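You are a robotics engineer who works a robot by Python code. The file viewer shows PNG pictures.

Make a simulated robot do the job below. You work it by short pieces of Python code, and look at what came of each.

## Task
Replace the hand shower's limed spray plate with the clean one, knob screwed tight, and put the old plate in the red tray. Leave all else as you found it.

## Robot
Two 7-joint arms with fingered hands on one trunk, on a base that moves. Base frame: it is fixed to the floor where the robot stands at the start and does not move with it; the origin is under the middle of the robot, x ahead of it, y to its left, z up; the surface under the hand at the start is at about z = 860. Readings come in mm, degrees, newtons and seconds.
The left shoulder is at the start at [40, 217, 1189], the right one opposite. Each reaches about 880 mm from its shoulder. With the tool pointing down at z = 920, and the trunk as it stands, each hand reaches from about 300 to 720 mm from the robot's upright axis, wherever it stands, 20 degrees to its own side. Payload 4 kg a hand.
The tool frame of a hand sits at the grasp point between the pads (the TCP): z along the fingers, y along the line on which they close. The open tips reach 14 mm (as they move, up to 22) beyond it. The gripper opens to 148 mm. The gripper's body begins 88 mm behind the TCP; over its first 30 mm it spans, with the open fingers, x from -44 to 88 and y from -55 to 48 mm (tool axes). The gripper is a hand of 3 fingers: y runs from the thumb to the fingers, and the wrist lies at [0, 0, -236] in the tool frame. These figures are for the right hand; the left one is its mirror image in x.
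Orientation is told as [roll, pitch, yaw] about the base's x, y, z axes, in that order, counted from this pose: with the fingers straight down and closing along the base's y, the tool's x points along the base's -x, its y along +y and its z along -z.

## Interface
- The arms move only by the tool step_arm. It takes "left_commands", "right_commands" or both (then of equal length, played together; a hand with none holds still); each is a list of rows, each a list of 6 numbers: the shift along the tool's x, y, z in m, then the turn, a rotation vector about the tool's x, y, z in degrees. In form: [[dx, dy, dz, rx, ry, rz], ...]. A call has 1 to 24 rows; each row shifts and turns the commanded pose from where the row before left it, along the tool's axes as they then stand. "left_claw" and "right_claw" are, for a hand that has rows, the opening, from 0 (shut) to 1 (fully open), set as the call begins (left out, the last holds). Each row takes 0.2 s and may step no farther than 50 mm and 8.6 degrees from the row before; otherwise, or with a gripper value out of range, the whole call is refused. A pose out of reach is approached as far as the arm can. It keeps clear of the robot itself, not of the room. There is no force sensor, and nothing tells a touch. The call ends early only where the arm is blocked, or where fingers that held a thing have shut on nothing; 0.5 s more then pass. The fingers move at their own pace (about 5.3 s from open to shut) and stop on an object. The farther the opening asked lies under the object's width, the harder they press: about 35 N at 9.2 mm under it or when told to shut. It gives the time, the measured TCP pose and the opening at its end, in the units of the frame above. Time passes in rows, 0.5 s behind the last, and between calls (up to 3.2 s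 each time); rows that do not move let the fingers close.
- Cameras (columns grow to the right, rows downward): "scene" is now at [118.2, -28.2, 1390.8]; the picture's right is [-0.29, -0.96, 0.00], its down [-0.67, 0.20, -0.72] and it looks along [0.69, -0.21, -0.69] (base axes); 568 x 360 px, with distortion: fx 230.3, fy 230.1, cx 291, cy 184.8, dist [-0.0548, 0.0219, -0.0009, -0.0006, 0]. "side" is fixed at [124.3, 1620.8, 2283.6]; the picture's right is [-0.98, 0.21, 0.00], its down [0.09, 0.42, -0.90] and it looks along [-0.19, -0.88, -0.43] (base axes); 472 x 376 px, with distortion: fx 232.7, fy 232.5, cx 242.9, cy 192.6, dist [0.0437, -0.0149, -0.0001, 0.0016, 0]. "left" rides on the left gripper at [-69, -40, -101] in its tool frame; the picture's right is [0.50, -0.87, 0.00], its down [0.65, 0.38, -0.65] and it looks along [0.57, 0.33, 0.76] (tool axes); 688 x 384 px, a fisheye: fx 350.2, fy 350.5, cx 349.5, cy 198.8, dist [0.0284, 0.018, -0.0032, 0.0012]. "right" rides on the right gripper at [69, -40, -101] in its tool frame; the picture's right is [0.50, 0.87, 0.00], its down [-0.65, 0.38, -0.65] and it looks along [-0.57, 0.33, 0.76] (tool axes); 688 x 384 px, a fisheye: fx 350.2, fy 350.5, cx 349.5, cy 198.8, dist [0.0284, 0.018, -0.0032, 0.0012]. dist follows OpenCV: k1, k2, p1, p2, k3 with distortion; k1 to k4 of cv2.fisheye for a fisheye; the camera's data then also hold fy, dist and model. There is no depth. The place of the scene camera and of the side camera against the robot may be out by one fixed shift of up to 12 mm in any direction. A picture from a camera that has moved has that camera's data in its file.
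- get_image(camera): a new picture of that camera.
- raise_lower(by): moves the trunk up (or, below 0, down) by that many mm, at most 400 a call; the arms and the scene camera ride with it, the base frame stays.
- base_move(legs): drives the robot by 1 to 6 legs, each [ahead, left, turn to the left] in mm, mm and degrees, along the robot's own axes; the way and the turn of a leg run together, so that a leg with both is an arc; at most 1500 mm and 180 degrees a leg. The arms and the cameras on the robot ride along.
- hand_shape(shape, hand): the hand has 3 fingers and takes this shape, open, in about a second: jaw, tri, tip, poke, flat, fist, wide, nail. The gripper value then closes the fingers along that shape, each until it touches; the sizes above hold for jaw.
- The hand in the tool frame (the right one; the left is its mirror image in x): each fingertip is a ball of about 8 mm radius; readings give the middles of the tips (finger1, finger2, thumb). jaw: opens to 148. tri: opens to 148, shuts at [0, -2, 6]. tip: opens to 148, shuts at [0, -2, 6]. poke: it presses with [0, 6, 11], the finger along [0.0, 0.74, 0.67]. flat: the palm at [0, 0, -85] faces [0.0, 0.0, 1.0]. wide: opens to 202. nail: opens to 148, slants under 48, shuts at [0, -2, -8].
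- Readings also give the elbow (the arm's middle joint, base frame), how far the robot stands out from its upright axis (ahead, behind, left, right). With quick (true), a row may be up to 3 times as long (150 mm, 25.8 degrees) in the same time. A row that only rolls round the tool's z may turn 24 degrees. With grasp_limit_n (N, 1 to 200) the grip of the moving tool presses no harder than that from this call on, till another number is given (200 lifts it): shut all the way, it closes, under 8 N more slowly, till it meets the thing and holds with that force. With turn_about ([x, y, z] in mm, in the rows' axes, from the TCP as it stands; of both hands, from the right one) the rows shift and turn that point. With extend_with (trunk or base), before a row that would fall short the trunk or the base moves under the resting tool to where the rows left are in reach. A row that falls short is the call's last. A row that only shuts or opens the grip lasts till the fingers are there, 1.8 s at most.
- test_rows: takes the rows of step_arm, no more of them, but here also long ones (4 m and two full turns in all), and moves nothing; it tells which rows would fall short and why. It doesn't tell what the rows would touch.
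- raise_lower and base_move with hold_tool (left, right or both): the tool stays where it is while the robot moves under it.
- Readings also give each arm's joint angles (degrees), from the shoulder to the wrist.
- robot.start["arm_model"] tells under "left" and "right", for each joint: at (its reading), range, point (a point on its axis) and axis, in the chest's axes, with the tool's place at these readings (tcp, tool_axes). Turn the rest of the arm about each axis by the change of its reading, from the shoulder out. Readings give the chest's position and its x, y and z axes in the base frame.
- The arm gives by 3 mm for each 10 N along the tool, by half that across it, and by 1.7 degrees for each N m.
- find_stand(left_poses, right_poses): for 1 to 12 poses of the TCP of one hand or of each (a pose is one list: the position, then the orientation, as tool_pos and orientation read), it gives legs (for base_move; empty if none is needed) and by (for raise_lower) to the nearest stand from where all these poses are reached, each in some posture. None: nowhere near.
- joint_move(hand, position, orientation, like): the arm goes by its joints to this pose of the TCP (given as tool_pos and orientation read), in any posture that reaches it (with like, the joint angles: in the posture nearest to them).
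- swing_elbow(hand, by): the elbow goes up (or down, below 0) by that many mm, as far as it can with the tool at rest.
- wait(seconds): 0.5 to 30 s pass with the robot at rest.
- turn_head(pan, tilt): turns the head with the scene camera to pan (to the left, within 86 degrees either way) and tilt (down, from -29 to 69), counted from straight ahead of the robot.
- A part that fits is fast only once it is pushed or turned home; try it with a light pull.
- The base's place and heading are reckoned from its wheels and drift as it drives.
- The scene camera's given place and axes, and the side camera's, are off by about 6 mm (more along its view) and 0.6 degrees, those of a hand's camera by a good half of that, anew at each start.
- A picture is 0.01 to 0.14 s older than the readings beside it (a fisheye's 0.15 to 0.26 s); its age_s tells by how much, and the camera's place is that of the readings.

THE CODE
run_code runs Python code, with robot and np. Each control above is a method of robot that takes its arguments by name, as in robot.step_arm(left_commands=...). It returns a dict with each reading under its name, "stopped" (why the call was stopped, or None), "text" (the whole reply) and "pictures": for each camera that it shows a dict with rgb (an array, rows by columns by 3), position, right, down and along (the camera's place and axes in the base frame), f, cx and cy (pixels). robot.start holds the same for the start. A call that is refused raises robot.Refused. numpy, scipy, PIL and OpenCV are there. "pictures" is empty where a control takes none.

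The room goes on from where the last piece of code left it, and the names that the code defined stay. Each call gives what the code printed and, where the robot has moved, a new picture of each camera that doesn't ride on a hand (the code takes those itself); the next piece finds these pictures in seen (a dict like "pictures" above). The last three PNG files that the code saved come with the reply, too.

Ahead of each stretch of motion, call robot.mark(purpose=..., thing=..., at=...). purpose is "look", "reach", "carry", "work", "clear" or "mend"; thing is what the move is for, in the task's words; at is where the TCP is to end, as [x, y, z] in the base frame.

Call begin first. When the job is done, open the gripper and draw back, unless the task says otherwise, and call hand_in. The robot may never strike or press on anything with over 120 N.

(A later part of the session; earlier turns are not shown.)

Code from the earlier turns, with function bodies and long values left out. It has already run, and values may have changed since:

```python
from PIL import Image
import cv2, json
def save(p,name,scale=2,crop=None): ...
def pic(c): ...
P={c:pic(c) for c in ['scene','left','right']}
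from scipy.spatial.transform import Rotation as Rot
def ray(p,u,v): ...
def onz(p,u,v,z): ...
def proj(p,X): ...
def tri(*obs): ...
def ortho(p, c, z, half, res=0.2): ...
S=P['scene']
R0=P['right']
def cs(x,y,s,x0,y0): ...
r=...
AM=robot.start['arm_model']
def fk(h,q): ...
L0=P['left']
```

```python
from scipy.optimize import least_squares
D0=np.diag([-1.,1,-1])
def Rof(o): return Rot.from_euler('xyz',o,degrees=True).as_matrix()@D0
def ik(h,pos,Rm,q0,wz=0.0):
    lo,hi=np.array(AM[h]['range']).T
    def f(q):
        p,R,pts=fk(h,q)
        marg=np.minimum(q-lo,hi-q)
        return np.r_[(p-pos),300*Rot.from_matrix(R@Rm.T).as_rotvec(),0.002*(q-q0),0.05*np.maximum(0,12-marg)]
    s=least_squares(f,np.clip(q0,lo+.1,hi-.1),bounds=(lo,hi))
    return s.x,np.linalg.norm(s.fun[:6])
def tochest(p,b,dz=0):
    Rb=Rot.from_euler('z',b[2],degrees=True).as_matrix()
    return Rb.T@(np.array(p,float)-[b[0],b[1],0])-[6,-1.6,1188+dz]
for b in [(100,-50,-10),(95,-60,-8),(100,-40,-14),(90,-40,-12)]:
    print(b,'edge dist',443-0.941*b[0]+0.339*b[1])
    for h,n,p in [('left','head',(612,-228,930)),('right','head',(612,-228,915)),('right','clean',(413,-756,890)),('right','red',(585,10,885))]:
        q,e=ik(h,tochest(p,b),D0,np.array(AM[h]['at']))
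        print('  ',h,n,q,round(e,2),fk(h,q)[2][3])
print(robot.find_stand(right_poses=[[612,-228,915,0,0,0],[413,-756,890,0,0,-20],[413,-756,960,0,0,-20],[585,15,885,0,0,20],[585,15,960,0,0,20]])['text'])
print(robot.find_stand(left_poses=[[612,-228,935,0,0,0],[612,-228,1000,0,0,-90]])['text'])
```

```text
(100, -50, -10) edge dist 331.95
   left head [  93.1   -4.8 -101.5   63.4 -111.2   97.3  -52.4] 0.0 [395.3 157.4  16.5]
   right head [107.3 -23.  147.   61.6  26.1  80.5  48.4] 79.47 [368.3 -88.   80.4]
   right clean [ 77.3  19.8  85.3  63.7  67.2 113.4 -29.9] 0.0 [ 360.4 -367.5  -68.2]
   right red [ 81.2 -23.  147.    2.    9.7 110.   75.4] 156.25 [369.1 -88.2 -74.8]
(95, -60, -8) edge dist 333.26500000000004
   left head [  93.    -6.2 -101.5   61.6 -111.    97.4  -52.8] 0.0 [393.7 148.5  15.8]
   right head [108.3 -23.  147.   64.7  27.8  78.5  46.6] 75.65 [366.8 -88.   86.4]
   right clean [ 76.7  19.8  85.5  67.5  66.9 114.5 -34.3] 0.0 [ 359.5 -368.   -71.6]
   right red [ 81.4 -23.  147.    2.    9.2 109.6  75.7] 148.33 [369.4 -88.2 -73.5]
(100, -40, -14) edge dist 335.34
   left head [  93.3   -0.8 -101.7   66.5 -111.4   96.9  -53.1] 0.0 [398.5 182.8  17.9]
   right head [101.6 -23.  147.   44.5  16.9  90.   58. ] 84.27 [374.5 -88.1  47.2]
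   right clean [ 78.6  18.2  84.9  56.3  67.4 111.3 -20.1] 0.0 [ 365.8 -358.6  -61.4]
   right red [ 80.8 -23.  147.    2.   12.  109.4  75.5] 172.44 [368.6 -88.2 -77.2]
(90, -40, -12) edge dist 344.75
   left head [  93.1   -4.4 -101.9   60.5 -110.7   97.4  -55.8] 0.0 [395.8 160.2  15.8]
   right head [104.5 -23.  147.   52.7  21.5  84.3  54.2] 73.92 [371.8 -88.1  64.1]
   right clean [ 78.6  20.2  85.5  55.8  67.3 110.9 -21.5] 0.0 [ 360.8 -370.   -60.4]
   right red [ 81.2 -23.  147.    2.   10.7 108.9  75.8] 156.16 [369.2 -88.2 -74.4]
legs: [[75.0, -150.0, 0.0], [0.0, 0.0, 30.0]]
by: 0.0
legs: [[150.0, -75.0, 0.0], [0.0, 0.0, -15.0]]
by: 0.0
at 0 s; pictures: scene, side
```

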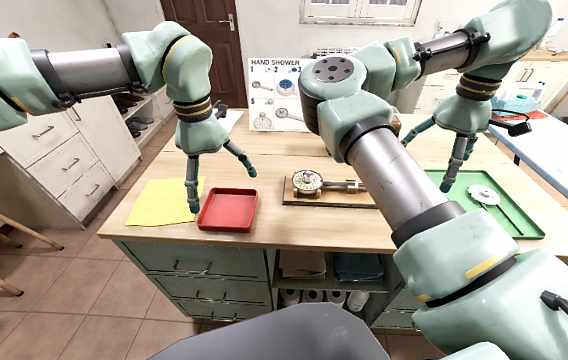

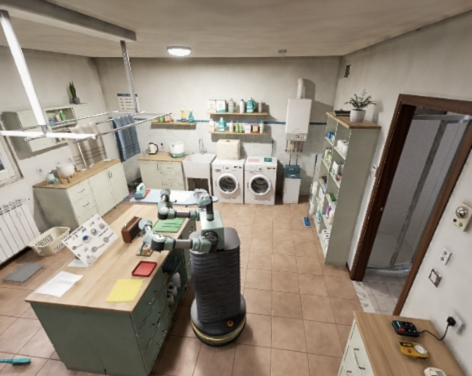

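```python
rng=np.random.default_rng(0)
for b in [(90,-45,-10),(85,-40,-12),(80,-55,-12)]:
    print(b,'edge dist',443-0.941*b[0]+0.339*b[1])
    for h,n,p in [('left','head',(612,-228,930)),('right','head',(612,-228,915)),('right','clean',(413,-756,890)),('right','red',(585,10,885))]:
      for q0 in ([93,0,-100,63,-111,97,-52],[93,0,-100,63,-20,-97,-52],[93,0,-100,63,110,-97,-52],[93,0,-100,63,-100,97,100]):
        q,e=ik(h,tochest(p,b),D0,np.array(q0,float))
        if e<1: print('  ',h,n,q,round(e,2),fk(h,q)[2][3])
```

```text
(90, -45, -10) edge dist 343.055
   left head [  92.7   -6.4 -101.5   58.8 -111.2   97.9  -55.6] 0.0 [393.6 147.3  14. ]
   left head [  73.3   -9.3  -61.5   58.8  109.4 -135.3 -160. ] 0.0 [379.8 132.  -85.8]
   left head [  73.6   -9.2  -62.1   58.8  109.7 -134.7 -160.2] 0.0 [380.3 132.8 -84.5]
   left head [  96.9   -7.6 -110.1   58.8  -99.5   90.8  -53.9] 0.0 [390.9 141.2  35.7]
   right head [  73.9   19.4  -70.5   83.5 -152.   127.3  104.5] 0.0 [ 377.5 -310.2  -85.6]
   right head [  97.6   19.1 -110.7   83.5  125.1  -86.8   -3.1] 0.0 [ 386.6 -308.8   39. ]
   right head [  93.7   20.2 -104.    83.5 -112.5   93.   124.4] 0.0 [ 386.6 -314.8   18.4]
   right clean [  84.4   71.9  -95.9   59.6 -114.6   95.5   48.6] 0.0 [ 175.  -553.8  -14.8]
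   right clean [  73.    71.7  -77.6   59.7  118.9 -101.6  -70.9] 0.0 [ 172.3 -553.5  -33.5]
   right clean [ 86.1  71.9 -98.7  59.7 123.7 -94.6 -74.2] 0.0 [ 175.4 -553.7  -12. ]
   right clean [  93.6   71.2 -110.8   59.6 -106.8   90.5   50.2] 0.0 [ 178.6 -552.6    0.4]
   right red [  73.3  -10.7  -77.8   67.8 -152.   120.5  124.2] 0.0 [ 374.9 -119.1  -92.7]
   right red [  80.4   -9.9  -89.2   67.8  115.  -107.6   22.1] 0.0 [ 384.1 -123.3  -56. ]
   right red [  90.2  -11.1 -105.2   67.8  123.2  -90.7   14.9] 0.0 [ 386.9 -116.7   -3.5]
   right red [  88.7  -10.8 -102.6   67.8 -114.2   93.4  140.3] 0.0 [ 387.3 -118.7  -12. ]
(85, -40, -12) edge dist 349.455
   left head [  92.8   -4.7 -101.7   58.9 -111.    97.8  -57.2] 0.0 [395.5 158.1  14.3]
   left head [  71.5   -8.8  -56.6   58.9  107.9 -139.9 -160.1] 0.0 [378.4 136.5 -95.2]
   left head [  71.7   -8.7  -57.1   58.9  108.1 -139.3 -160.3] 0.0 [378.9 137.3 -94. ]
   left head [  96.9   -5.9 -110.4   58.9  -99.4   90.7  -55.5] 0.0 [393.  152.   35.8]
   right head [  74.6   16.6  -70.9   79.6 -152.   126.5  104.1] 0.0 [ 382.4 -292.7  -83. ]
   right head [  96.9   16.4 -110.1   79.6  126.   -87.6   -3.8] 0.0 [ 391.  -291.6   35.7]
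   right head [  93.6   17.3 -104.1   79.6 -111.7   93.1  123.3] 0.0 [ 391.1 -296.8   17.9]
   right clean [  83.9   67.1  -94.8   54.5 -115.1   96.4   47.9] 0.0 [ 202.9 -540.5  -18.3]
   right clean [  69.6   66.2  -68.5   54.5  115.6 -106.5  -69.3] 0.0 [ 200.2 -538.9  -47.6]
   right clean [ 85.2  67.  -97.2  54.5 124.1 -95.6 -74. ] 0.0 [ 203.3 -540.4  -15.7]
   right clean [  92.5   66.3 -110.8   54.5 -105.    90.6   49.7] 0.0 [ 207.1 -538.9   -0.8]
   right red [  77.8  -12.4  -84.9   64.4 -140.4  112.   129.5] 0.0 [ 377.4 -108.2  -68.7]
   right red [  80.2  -12.3  -88.9   64.4  114.7 -107.8   21.1] 0.0 [ 379.9 -108.9  -56.2]
   right red [  83.7  -12.4  -94.6   64.4  117.7 -101.7   18.8] 0.0 [ 382.3 -108.3  -38.2]
   right red [  83.4  -12.3  -94.2   64.4 -126.1  102.2  135.4] 0.0 [ 382.1 -108.4  -39.6]
(80, -55, -12) edge dist 349.07500000000005
   left head [  93.    -2.2 -101.7   61.5 -111.1   97.5  -57. ] 0.0 [397.7 173.9  15.6]
   left head [  72.1   -5.8  -59.    61.5  110.3 -138.6 -160.1] 0.0 [382.7 154.9 -93.4]
   left head [  72.3   -5.7  -59.3   61.5  110.4 -138.2 -160.2] 0.0 [383.  155.4 -92.6]
   left head [  97.3   -3.5 -110.6   61.5  -99.5   90.1  -55.2] 0.0 [395.2 167.3  38.3]
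   right head [  74.9   14.3  -71.3   77.6 -152.   126.1  104.8] 0.0 [ 385.6 -278.3  -81.6]
   right head [  96.6   14.1 -109.8   77.7  126.5  -87.9   -3.4] 0.0 [ 393.9 -277.1   34.4]
   right head [  93.4   15.  -104.    77.6 -111.4   93.2  123.6] 0.0 [ 394.2 -282.2   17.2]
   right clean [  83.7   67.7  -94.2   58.9 -116.1   96.5   51.7] 0.0 [ 199.3 -542.4  -18.1]
   right clean [  72.    67.2  -73.8   58.9  117.2 -104.4  -66.3] 0.0 [ 196.6 -541.5  -41.7]
   right clean [ 86.1  67.6 -98.3  58.9 123.5 -95.  -70.4] 0.0 [ 200.1 -542.2  -13.5]
   right clean [  93.3   66.9 -111.    58.9 -106.    90.2   53.7] 0.0 [ 203.7 -540.7    1.1]
   right red [  79.9  -15.4  -88.3   59.5 -134.8  107.9  130.3] 0.0 [373.5 -90.1 -56.5]
   right red [  80.4  -15.3  -89.1   59.6  114.7 -107.1   19.1] 0.0 [373.9 -90.2 -54.3]
   right red [  81.9  -15.3  -91.7   59.6  116.2 -104.6   18.2] 0.0 [375.1 -90.2 -46.7]
   right red [  82.   -15.4  -91.8   59.5 -129.4  104.5  132.4] 0.0 [375.1 -90.1 -46.3]
at 0 s; pictures: none, as the robot has not moved
```

```python
robot.mark(purpose="reach",thing="knob",at=[612,-228,925])
r=robot.base_move(legs=[[88,-32,-12]])
print(r['text'])
last=r
P1={c:pic(c) for c in ['scene','left','right']}
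save(P1['scene'],'scene.png',3);save(P1['left'],'left.png');save(P1['right'],'right.png')
```

```text
time: 2.2
left_tool_pos: [587.4, -127.9, 1064.0]
left_orientation: [0.0, 0.1, -12.0]
left_opening: 147.8
left_shape: jaw
left_fingertips: [[-70.6, 40.9, 6.4], [71.2, 41.0, 6.1], [-0.1, -81.7, 6.0]]
left_joint angles: [108.8, 13.8, -97.5, 86.2, -106.0, 107.3, -53.2]
left_elbow: [520.5, 144.6, 1302.4]
right_tool_pos: [379.1, -569.8, 1093.8]
right_orientation: [0.0, 0.1, -12.1]
right_opening: 147.8
right_shape: jaw
right_fingertips: [[71.3, 40.9, 5.7], [-71.6, 40.4, 6.4], [-0.5, -82.1, 5.9]]
right_joint angles: [100.8, -9.8, 75.8, 104.3, 29.4, 128.8, -53.5]
right_elbow: [437.4, -303.5, 1263.4]
trunk travel left (down, up): [-359.0, 146.0]
robot x, y, heading: [87.7, -39.6, -12.1]
stands out: [602.0, 276.0, 340.0, 545.0]
chest position: [92.2, -43.8, 1188.4]
chest axes: [[0.9778, -0.2096, -0.0046], [0.2096, 0.9778, 0.0004], [0.0044, -0.0013, 1.0]]
head pan, tilt: [-16.6, 43.7]
at 2 s; pictures: scene, side, scene.png, left.png, right.png
```

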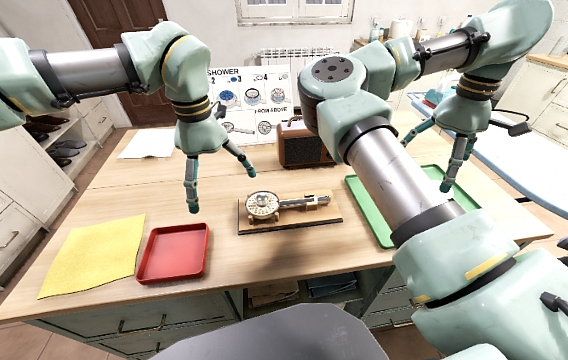

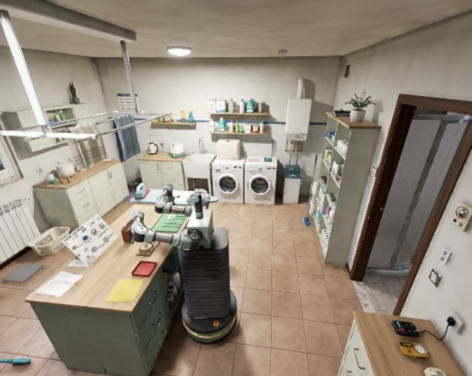

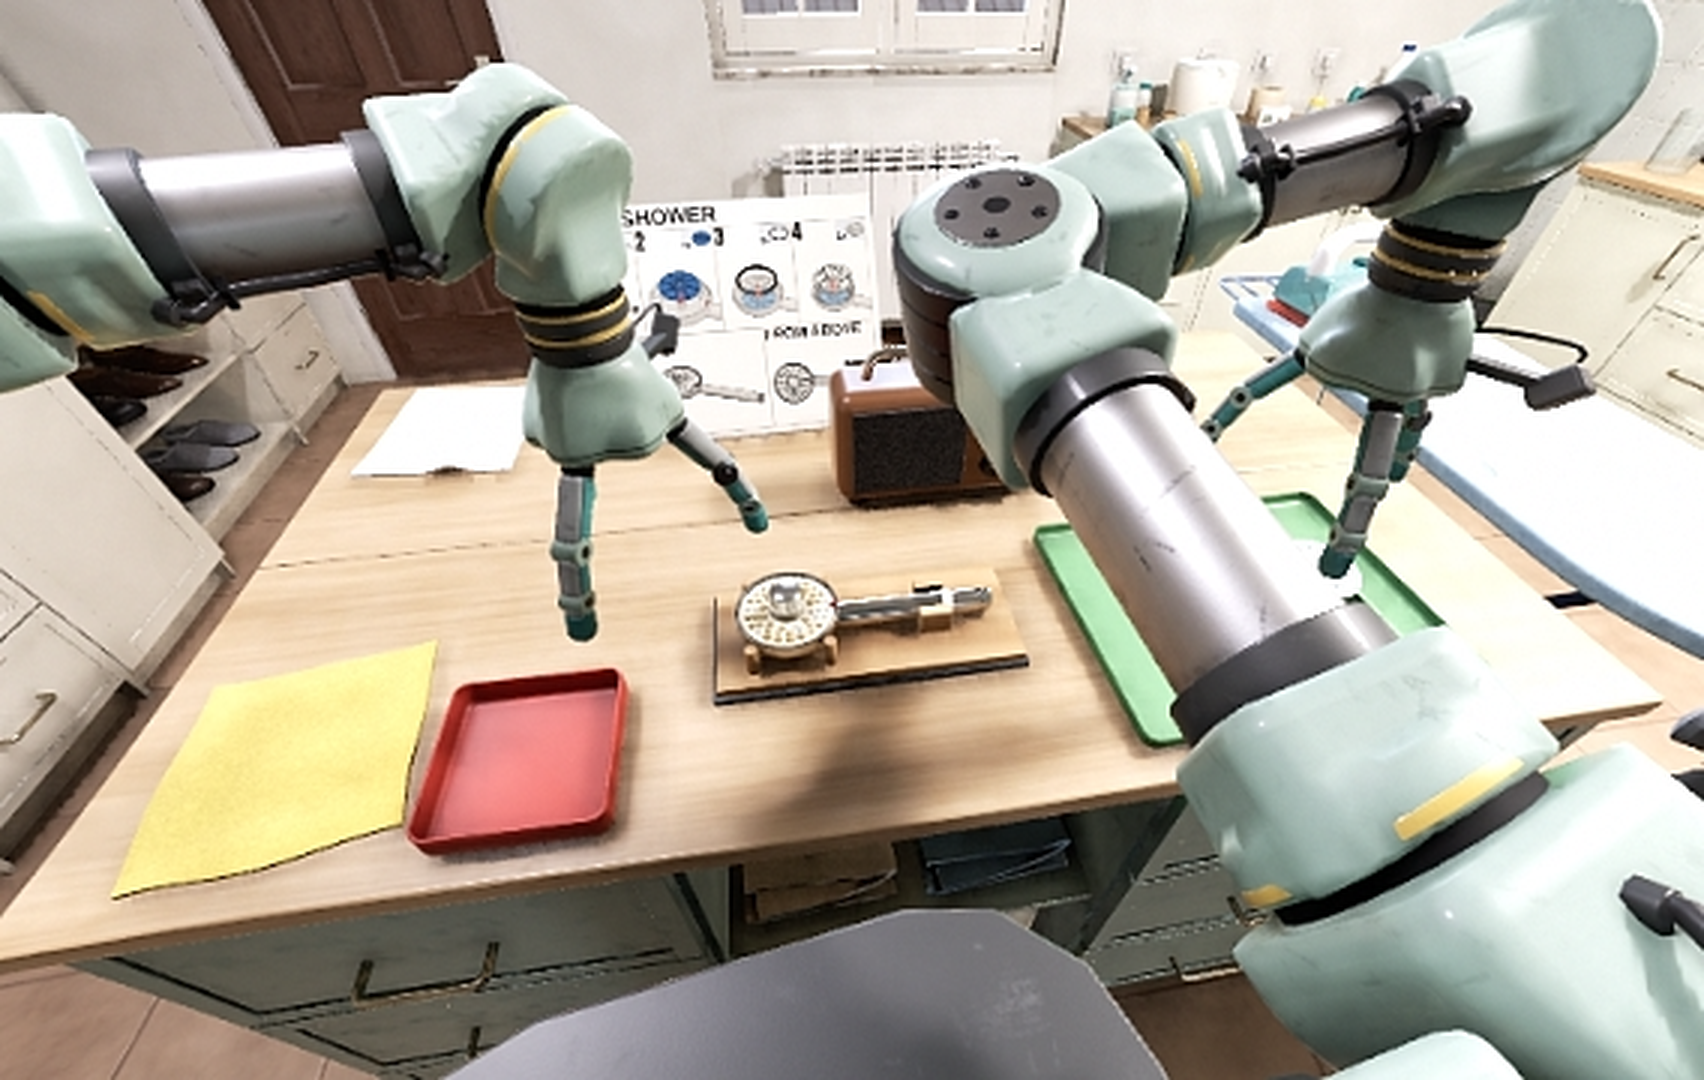

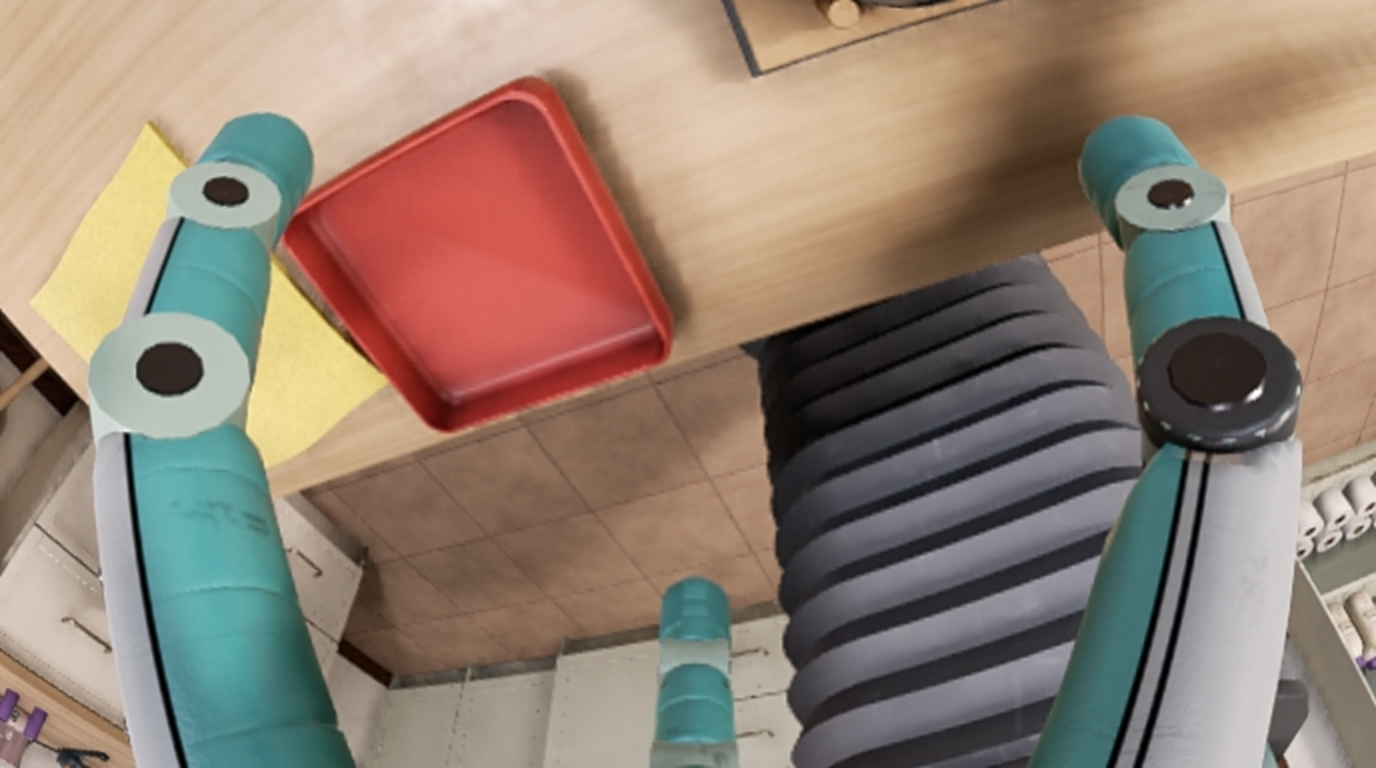

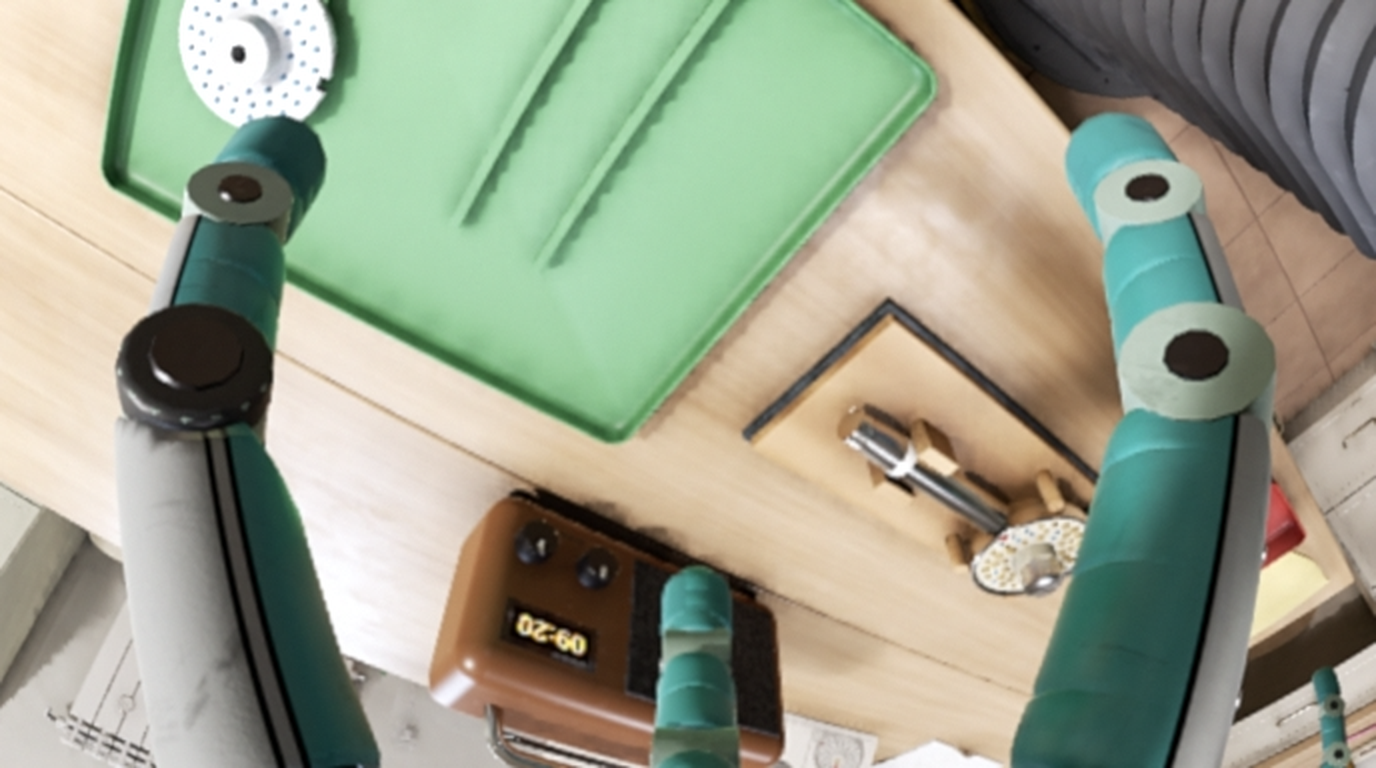

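```python
S1=P1['scene'];R1=P1['right'];L1=P1['left']
def avgpic(c,n=6):
    ps=[pic(c) for _ in range(n)]
    p=dict(ps[-1]);p['rgb']=np.mean([q['rgb'].astype(float) for q in ps],0).round().astype(np.uint8);return p
S1=avgpic('scene');R1=avgpic('right')
save(S1,'a.png',11,(205,60,300,150))
save(R1,'b.png',10,(80,0,190,80))
save(S1,'c.png',14,(230,180,300,240))
print(robot.get_image(camera='scene')['text'][:100])
```

```text
taken
at 2 s; pictures: a.png, b.png, c.png
```

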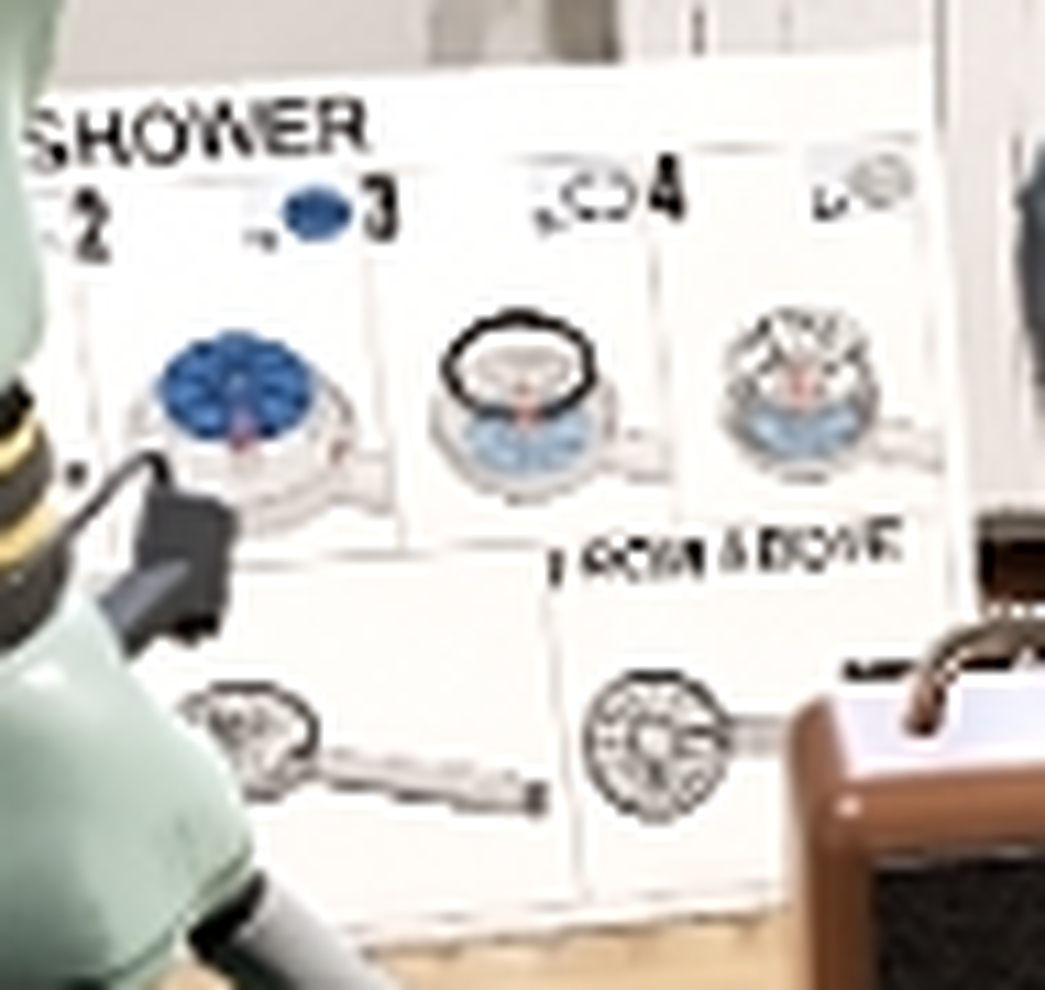

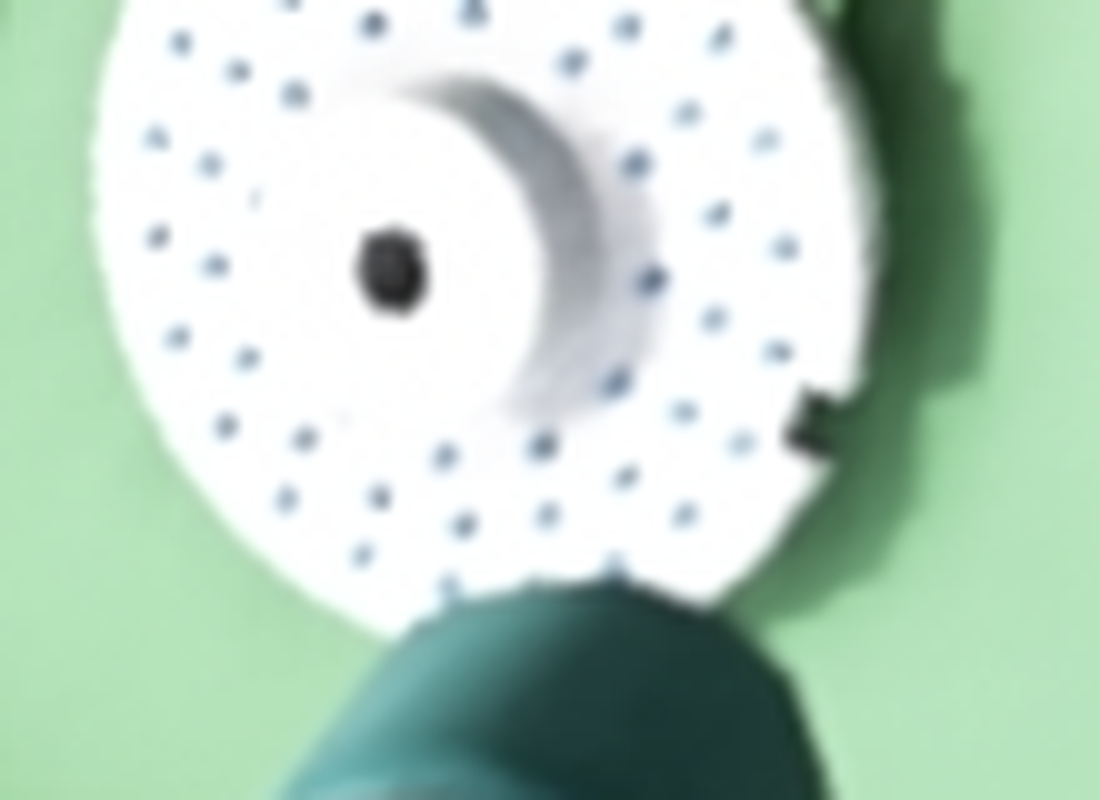

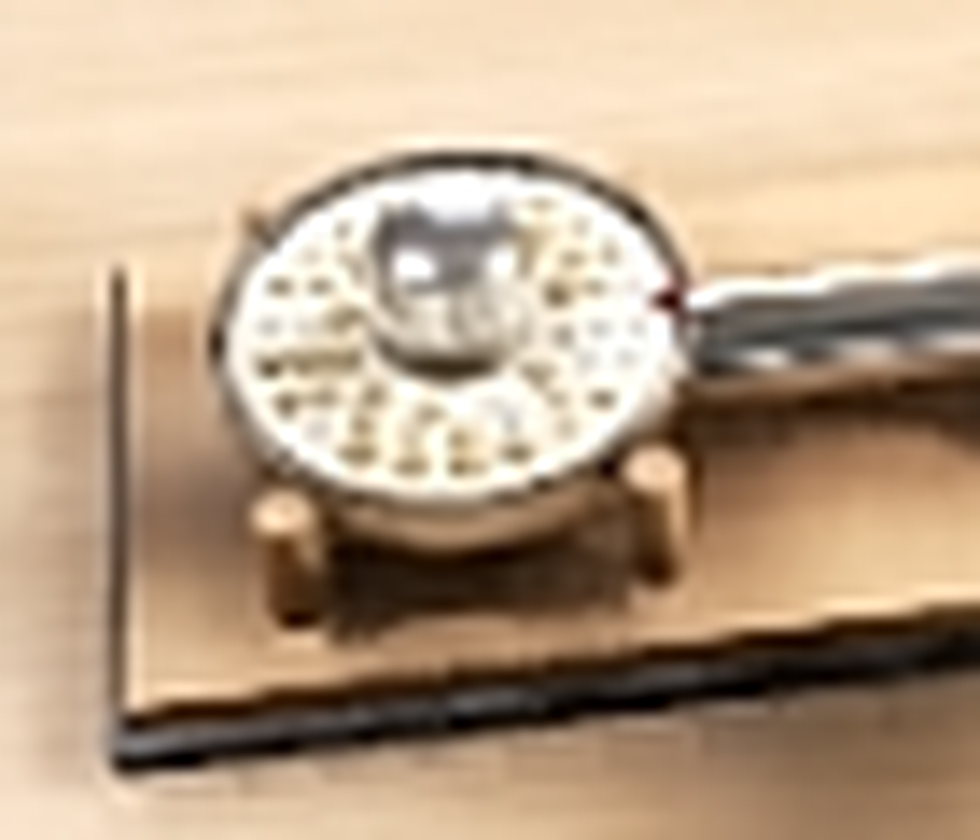

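```python
from scipy.interpolate import PchipInterpolator, CubicSpline
CMD={}
def sync(h,r=None):
    r=r or last
    CMD[h]=(np.array(r[h+'_tool_pos'],float),np.array(r[h+'_orientation'],float))
sync('left');sync('right')
def rows_from(p0,o0,poses):
    rows=[];p=p0;R=Rof(o0)
    for pp,oo in poses:
        Rn=Rof(oo)
        rows.append([float(x) for x in np.r_[R.T@(np.array(pp)-p)/1000,Rot.from_matrix(R.T@Rn).as_rotvec(degrees=True)]])
        p=np.array(pp,float);R=Rn
    return rows
def path(h,wps,v=35,w=8.0,n=None,ease=True):
    # wps: list of (pos, [r,p,yaw]) (yaw unwrapped); smooth path
    W=np.array([np.r_[CMD[h][0],CMD[h][1]]]+[np.r_[p,o] for p,o in wps],float)
    d=np.maximum(np.linalg.norm(np.diff(W[:,:3],axis=0),axis=1)/v,np.linalg.norm(np.diff(W[:,3:],axis=0),axis=1)/w)+1e-6
    f=PchipInterpolator(np.r_[0,np.cumsum(d)],W)
    tt=np.linspace(0,d.sum(),600);F=f(tt)
    dd=np.maximum(np.linalg.norm(np.diff(F[:,:3],axis=0),axis=1)/v,np.linalg.norm(np.diff(F[:,3:],axis=0),axis=1)/w)+1e-9
    s=np.r_[0,np.cumsum(dd)]
    n=n or int(np.ceil(s[-1]+(1 if ease else 0)))
    wt=np.ones(n)
    if ease and n>2: wt[0]=wt[-1]=.5
    G=f(np.interp(np.cumsum(wt)/wt.sum()*s[-1],s,tt))
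    return [(g[:3],g[3:]) for g in G]
def brief(r,h):
    print(h,'t',r['time'],'pos',r[h+'_tool_pos'],'ori',r[h+'_orientation'],'open',r[h+'_opening'],'| cmd',CMD[h][0],CMD[h][1],'| stopped',r['stopped'])
    print('   tips',r[h+'_fingertips'],'q',r[h+'_joint angles'],'chest',r['chest position'])
def go(claw={},**kw):
    global last
    args={};hs=[h for h in('left','right') if h in kw]
    ps={h:kw.pop(h) for h in hs}
    rows={h:rows_from(*CMD[h],ps[h]) for h in hs}
    N=len(rows[hs[0]])
    for i in range(0,N,24):
        args={h+'_commands':rows[h][i:i+24] for h in hs}
        if i==0: args.update({h+'_claw':c for h,c in claw.items()})
        r=robot.step_arm(**args,**kw);last=r
        for h in hs:
            q=ps[h][min(i+24,N)-1];CMD[h]=(np.array(q[0],float),np.array(q[1],float))
        if r['stopped']: print(r['text']);break
    for h in hs: brief(r,h)
    return r
def test(h,ps): 
    print(robot.test_rows(**{h+'_commands':rows_from(*CMD[h],ps)})['text'])
print('key',tri((S,*cs(410,246,8,270,150)),(R0,*cs(372,447,8,350,200)),(S1,*cs(668,298,14,230,180))))
print('knob top',tri((S,*cs(303,185,8,270,150)),(R0,*cs(530,690,8,350,200)),(S1,*cs(448,252,14,230,180))))
print('corner',tri((S1,*cs(115,768,14,230,180)),(L1,757/2,77/2)))
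print('hole',tri((S,*cs(462,312,10,440,160)),(R1,*cs(392,271,10,80,0))))
print('notch',tri((S,*cs(303,340,10,440,160)),(R1,*cs(815,425,10,80,0))))
ps=path('left',[([612,-228,1000],[0,0,-100])])
test('left',ps)
robot.mark(purpose="reach",thing="knob",at=[612,-228,928])
r=go(left=ps,claw={'left':0.62})
print(r['text'])
L2=avgpic('left');save(L2,'left.png')
```

```text
key (array([ 598.6, -269.7,  903.3]), [2.2, 0.4, 2.1])
knob top (array([ 613. , -229.3,  929. ]), [1.2, 0.6, 1.7])
corner (array([ 570.8, -142.2,  867.7]), [5.0, 5.0])
hole (array([ 432.5, -806. ,  855.9]), [2.6, 2.6])
notch (array([ 446.5, -760.4,  842.1]), [2.4, 2.4])
every row is in reach
left fingertips at the last pose, as now bent (base frame): [[639.0, -305.0, 996.0], [663.0, -165.0, 996.0], [530.0, -213.0, 996.0]]
left t 6.1 pos [610.5, -227.3, 1002.0] ori [0.2, 0.2, -99.7] open 91.9 | cmd [ 612. -228. 1000.] [   0.    0. -100.] | stopped None
   tips [[-45.8, 26.7, 5.8], [46.3, 27.1, 6.3], [-0.7, -54.8, 5.2]] q [103.9, -3.9, -105.6, 62.3, -100.5, 98.9, -145.1] chest [92.5, -45.1, 1188.2]
time: 6.1
left_tool_pos: [610.5, -227.3, 1002.0]
left_orientation: [0.2, 0.2, -99.7]
left_opening: 91.9
left_shape: jaw
left_fingertips: [[-45.8, 26.7, 5.8], [46.3, 27.1, 6.3], [-0.7, -54.8, 5.2]]
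left_joint angles: [103.9, -3.9, -105.6, 62.3, -100.5, 98.9, -145.1]
left_elbow: [508.4, 34.3, 1265.6]
right_tool_pos: [379.5, -569.2, 1093.6]
right_orientation: [0.0, 0.1, -12.1]
right_opening: 147.8
right_shape: jaw
right_fingertips: [[71.3, 40.9, 5.7], [-71.6, 40.4, 6.4], [-0.5, -82.1, 5.9]]
right_joint angles: [100.8, -9.9, 75.8, 104.4, 29.3, 128.7, -53.6]
right_elbow: [435.4, -306.1, 1266.9]
left joints allow a turn about the tool's z of: [20.0, -340.0]
trunk travel left (down, up): [-359.0, 146.0]
robot x, y, heading: [87.7, -39.6, -12.1]
stands out: [610.0, 276.0, 276.0, 545.0]
chest position: [92.5, -45.1, 1188.2]
chest axes: [[0.9778, -0.2097, -0.0051], [0.2097, 0.9778, 0.0011], [0.0047, -0.0022, 1.0]]
head pan, tilt: [-16.6, 43.7]
at 6 s; pictures: scene, side, left.png
```

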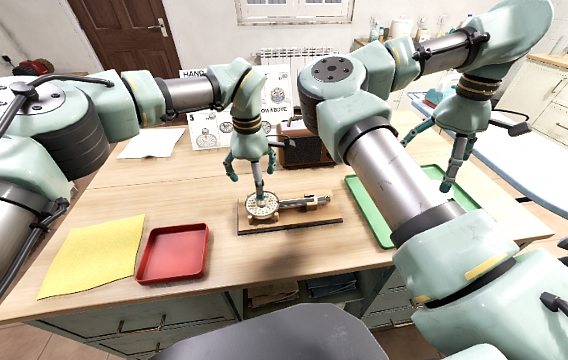

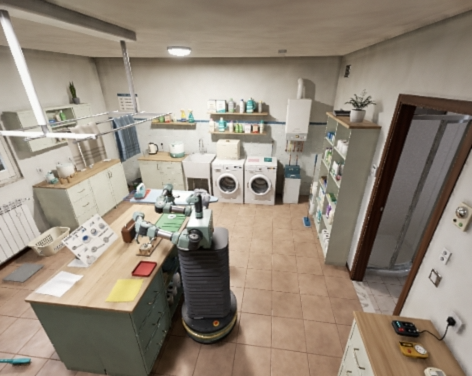

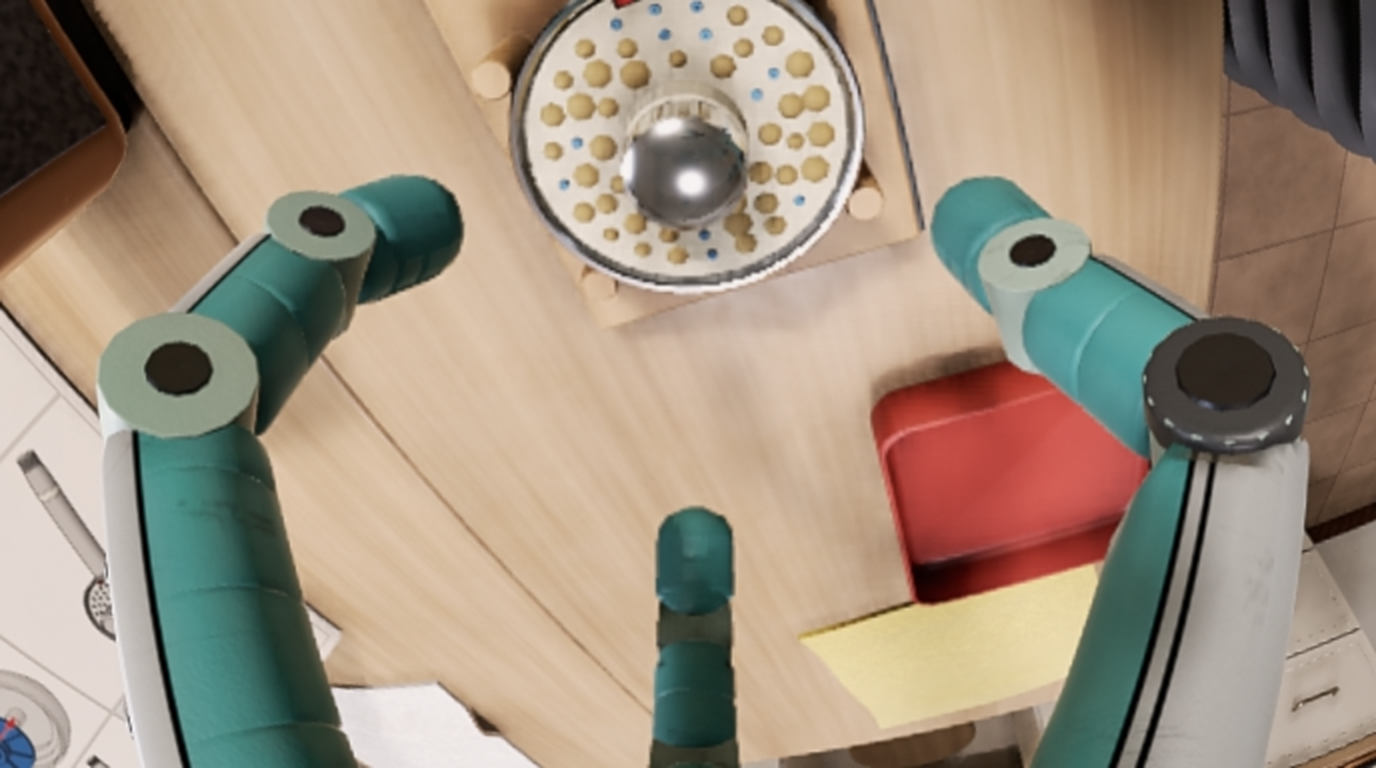

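```python
save(L2,'a.png',6,(225,0,475,170))
print({k:v for k,v in L2.items() if k!='rgb'})
Image.fromarray(np.hstack([ortho(p,(612,-228),903,70,0.2) for p in (L2,R0,S1)])).save('b.png')
save(L2,'c.png',14,(300,30,390,125))
```

```text
{'position': array([ 558.2, -288.8, 1101.3]), 'right': array([-0.8,  0.6, -0. ]), 'down': array([0.5, 0.6, 0.7]), 'along': array([ 0.4,  0.5, -0.8]), 'f': 350.2, 'cx': 349.5, 'cy': 198.8, 'fy': 350.5, 'dist': array([ 0.,  0., -0.,  0.]), 'model': 'fisheye', 'age_s': 0.193}
at 6 s; pictures: a.png, c.png
```

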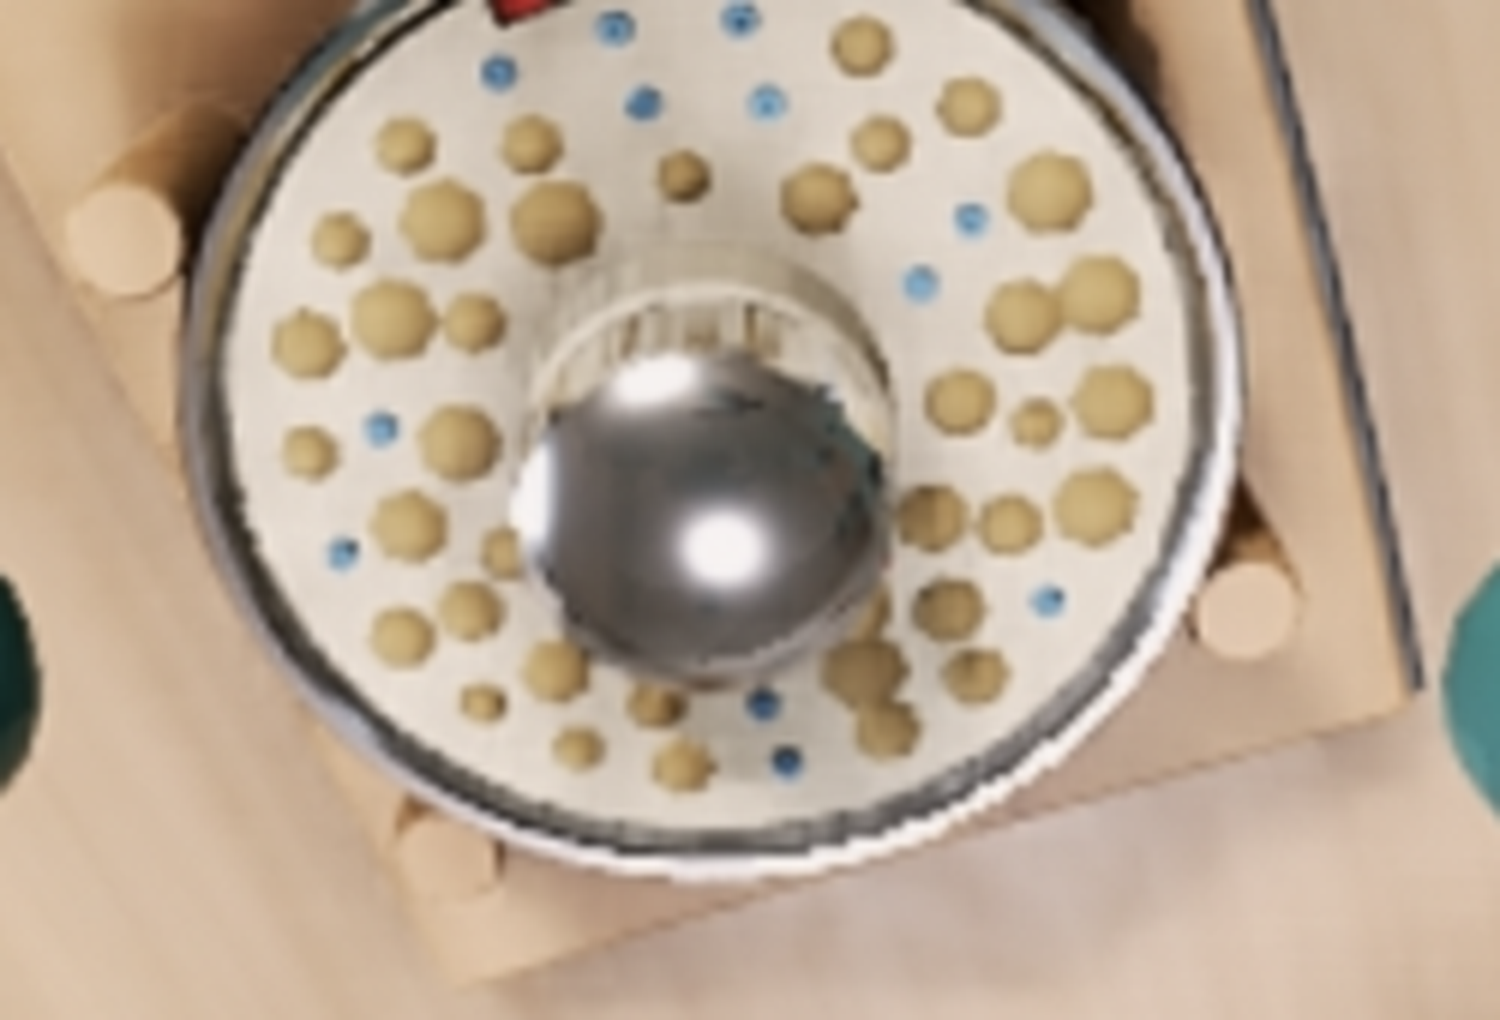

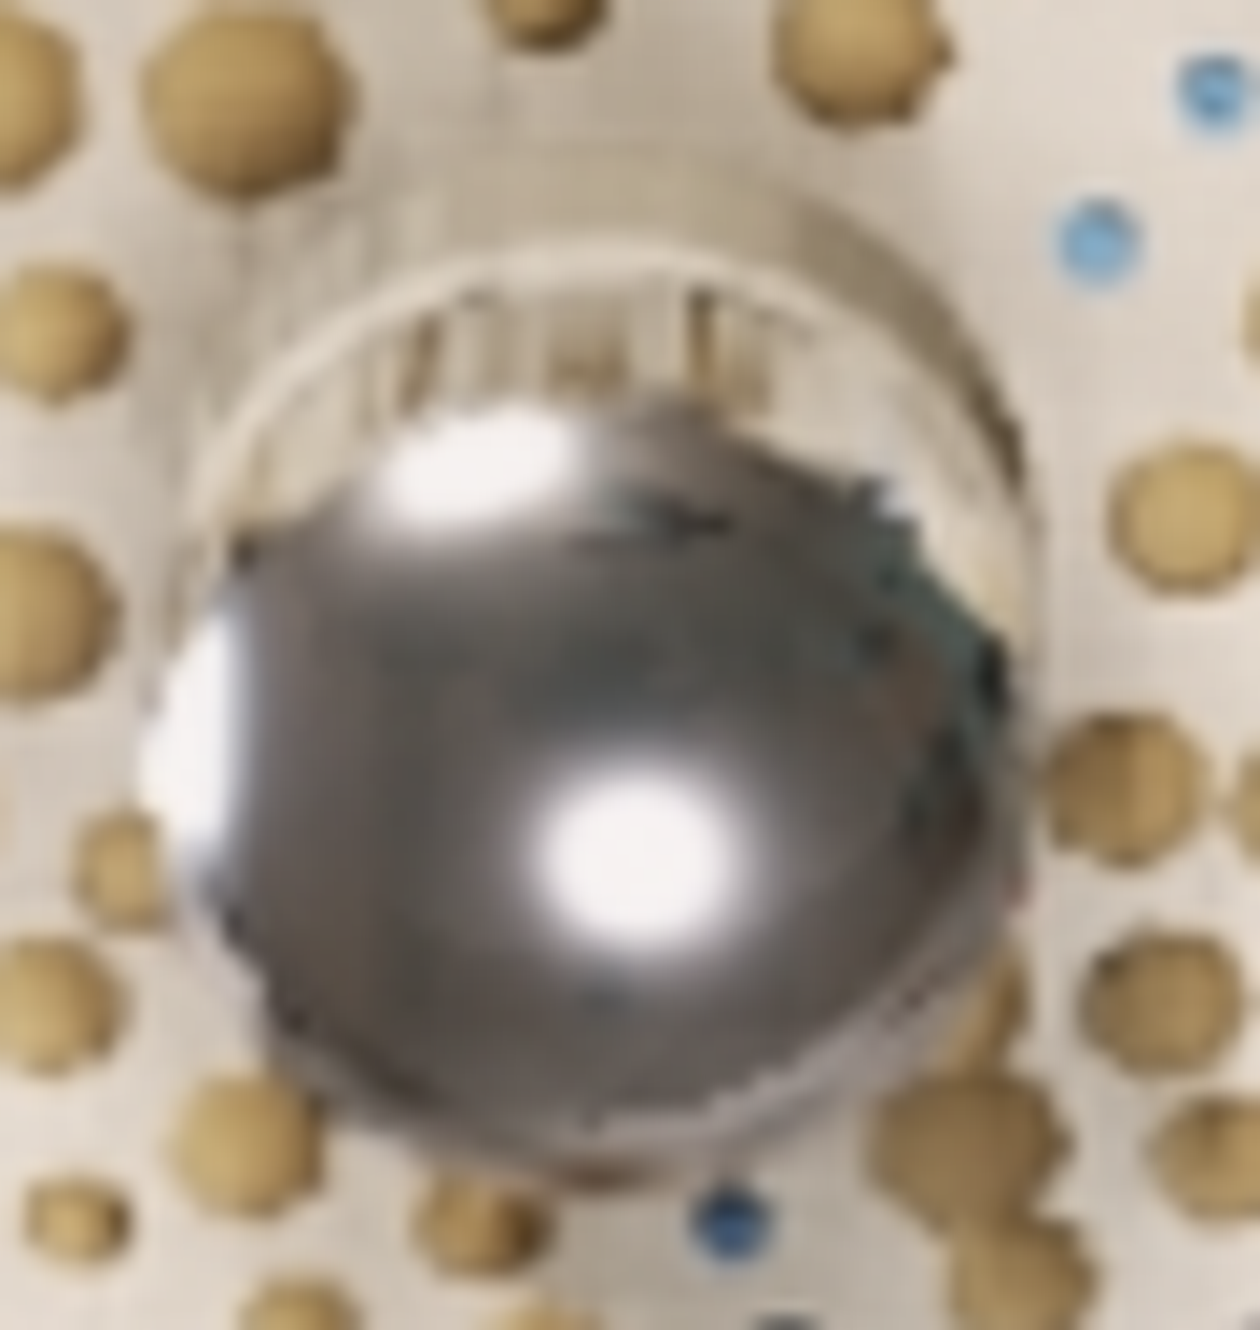

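```python
np.set_printoptions(precision=2,suppress=True)
a=lambda x,y:(L2,*cs(x,y,6,225,0)); b=lambda x,y:(R0,*cs(x,y,8,350,200)); c=lambda x,y:(S1,*cs(x,y,14,230,180))
print('post NL',tri(a(1247,611),(L1,843/2-.5,12/2-.5)),tri(a(1247,611),c(283,516)))
print('post FR',tri(a(124,240),b(182,568)))
for p,q in [((614,27),(420,451)),((741,19),(483,435)),((644,104),(443,474)),((767,102),(508,458)),((971,218),(629,470)),((921,284),(612,496)),((1048,601),(727,586)),((381,428),(344,610)),((343,552),(334,658))]:
    print(tri(a(*p),b(*q)))
def circ(pts):
    pts=np.array(pts)[:,:2];A=np.c_[2*pts,np.ones(len(pts))];s=np.linalg.lstsq(A,(pts**2).sum(1),rcond=None)[0]
    r=np.sqrt(s[2]+s[0]**2+s[1]**2);return s[:2],round(r,2),round(float(np.std(np.linalg.norm(pts-s[:2],axis=1))),2)
for z in (900,903,906):
    print(z,'plate',circ([onz(*a(*p),z) for p in [(224,400),(247,520),(330,660),(500,787),(700,828),(900,790),(1080,650),(1165,500),(1188,380),(1150,190),(1030,50),(420,22),(290,165)]]))
    print(z,'noz',circ([onz(*a(*p),z) for p in [(614,27),(741,19),(1048,601),(787,761),(343,552)]]),circ([onz(*a(*p),z) for p in [(644,104),(767,102),(971,218),(763,704),(381,428)]]))
    print(z,'rim',circ([onz(*a(*p),z) for p in [(178,400),(215,570),(400,795),(700,882),(1000,795),(1190,590),(1245,380),(1200,165),(1080,20),(330,40),(225,185)]]))
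d=lambda x,y:(L2,*cs(x,y,14,300,30))
print('hub base',circ([onz(*d(*p),903) for p in [(600,143),(800,195),(930,300),(1015,440),(400,190)]]))
for z in (910,913,916,919):
    print(z,'hub top',circ([onz(*d(*p),z) for p in [(600,238),(800,285),(930,385),(1020,520),(400,290),(260,400),(180,520)]]))
for z in (922,926,930,934):
    print(z,'knob top',circ([onz(*d(*p),z) for p in [(140,770),(175,900),(330,1110),(600,1195),(850,1110),(1010,920),(1035,780)]]))
```

```text
post NL (array([ 578.43, -190.23,  909.67]), [1.9, 1.9]) (array([ 579.92, -183.67,  905.74]), [3.9, 3.9])
post FR (array([ 631.67, -287.18,  913.58]), [1.7, 1.7])
(array([ 586.31, -271.81,  914.93]), [1.2, 1.2])
(array([ 577.83, -265.58,  915.31]), [0.9, 0.9])
(array([ 589.01, -265.09,  914.9 ]), [1.0, 1.0])
(array([ 580.84, -258.37,  914.88]), [1.0, 1.0])
(array([ 573.78, -239.04,  914.81]), [0.8, 0.8])
(array([ 581.08, -236.6 ,  913.97]), [0.9, 0.9])
(array([ 590.91, -203.25,  913.74]), [1.1, 1.1])
(array([ 627.19, -257.84,  914.27]), [1.6, 1.6])
(array([ 638.97, -251.41,  914.47]), [1.4, 1.4])
900 plate (array([ 608.56, -236.28]), np.float64(48.11), 0.46)
900 noz (array([ 608.42, -235.77]), np.float64(40.33), 0.08) (array([ 608.43, -235.65]), np.float64(32.77), 0.08)
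900 rim (array([ 609.  , -234.96]), np.float64(53.75), 0.58)
903 plate (array([ 607.81, -237.07]), np.float64(47.39), 0.45)
903 noz (array([ 607.67, -236.56]), np.float64(39.73), 0.08) (array([ 607.69, -236.45]), np.float64(32.28), 0.08)
903 rim (array([ 608.25, -235.76]), np.float64(52.95), 0.57)
906 plate (array([ 607.06, -237.85]), np.float64(46.68), 0.45)
906 noz (array([ 606.92, -237.36]), np.float64(39.12), 0.08) (array([ 606.94, -237.24]), np.float64(31.79), 0.08)
906 rim (array([ 607.49, -236.56]), np.float64(52.15), 0.56)
hub base (array([ 608.03, -236.58]), np.float64(18.24), 0.1)
910 hub top (array([ 608.9 , -234.89]), np.float64(18.02), 0.15)
913 hub top (array([ 608.11, -235.73]), np.float64(17.73), 0.14)
916 hub top (array([ 607.31, -236.58]), np.float64(17.45), 0.14)
919 hub top (array([ 606.52, -237.43]), np.float64(17.17), 0.14)
922 knob top (array([ 609.76, -234.25]), np.float64(17.28), 0.2)
926 knob top (array([ 608.61, -235.47]), np.float64(16.9), 0.2)
930 knob top (array([ 607.46, -236.68]), np.float64(16.51), 0.19)
934 knob top (array([ 606.31, -237.9 ]), np.float64(16.12), 0.19)
at 6 s; pictures: none, as the robot has not moved
```

```python
R2=avgpic('right');S2=avgpic('scene');rd2=last
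save(R2,'a.png',12,(455,220,555,310))
save(S2,'b.png',10,(215,140,355,245))
save(L1,'c.png',6,(340,0,520,60))
```

```text
at 6 s; pictures: a.png, b.png, c.png
```

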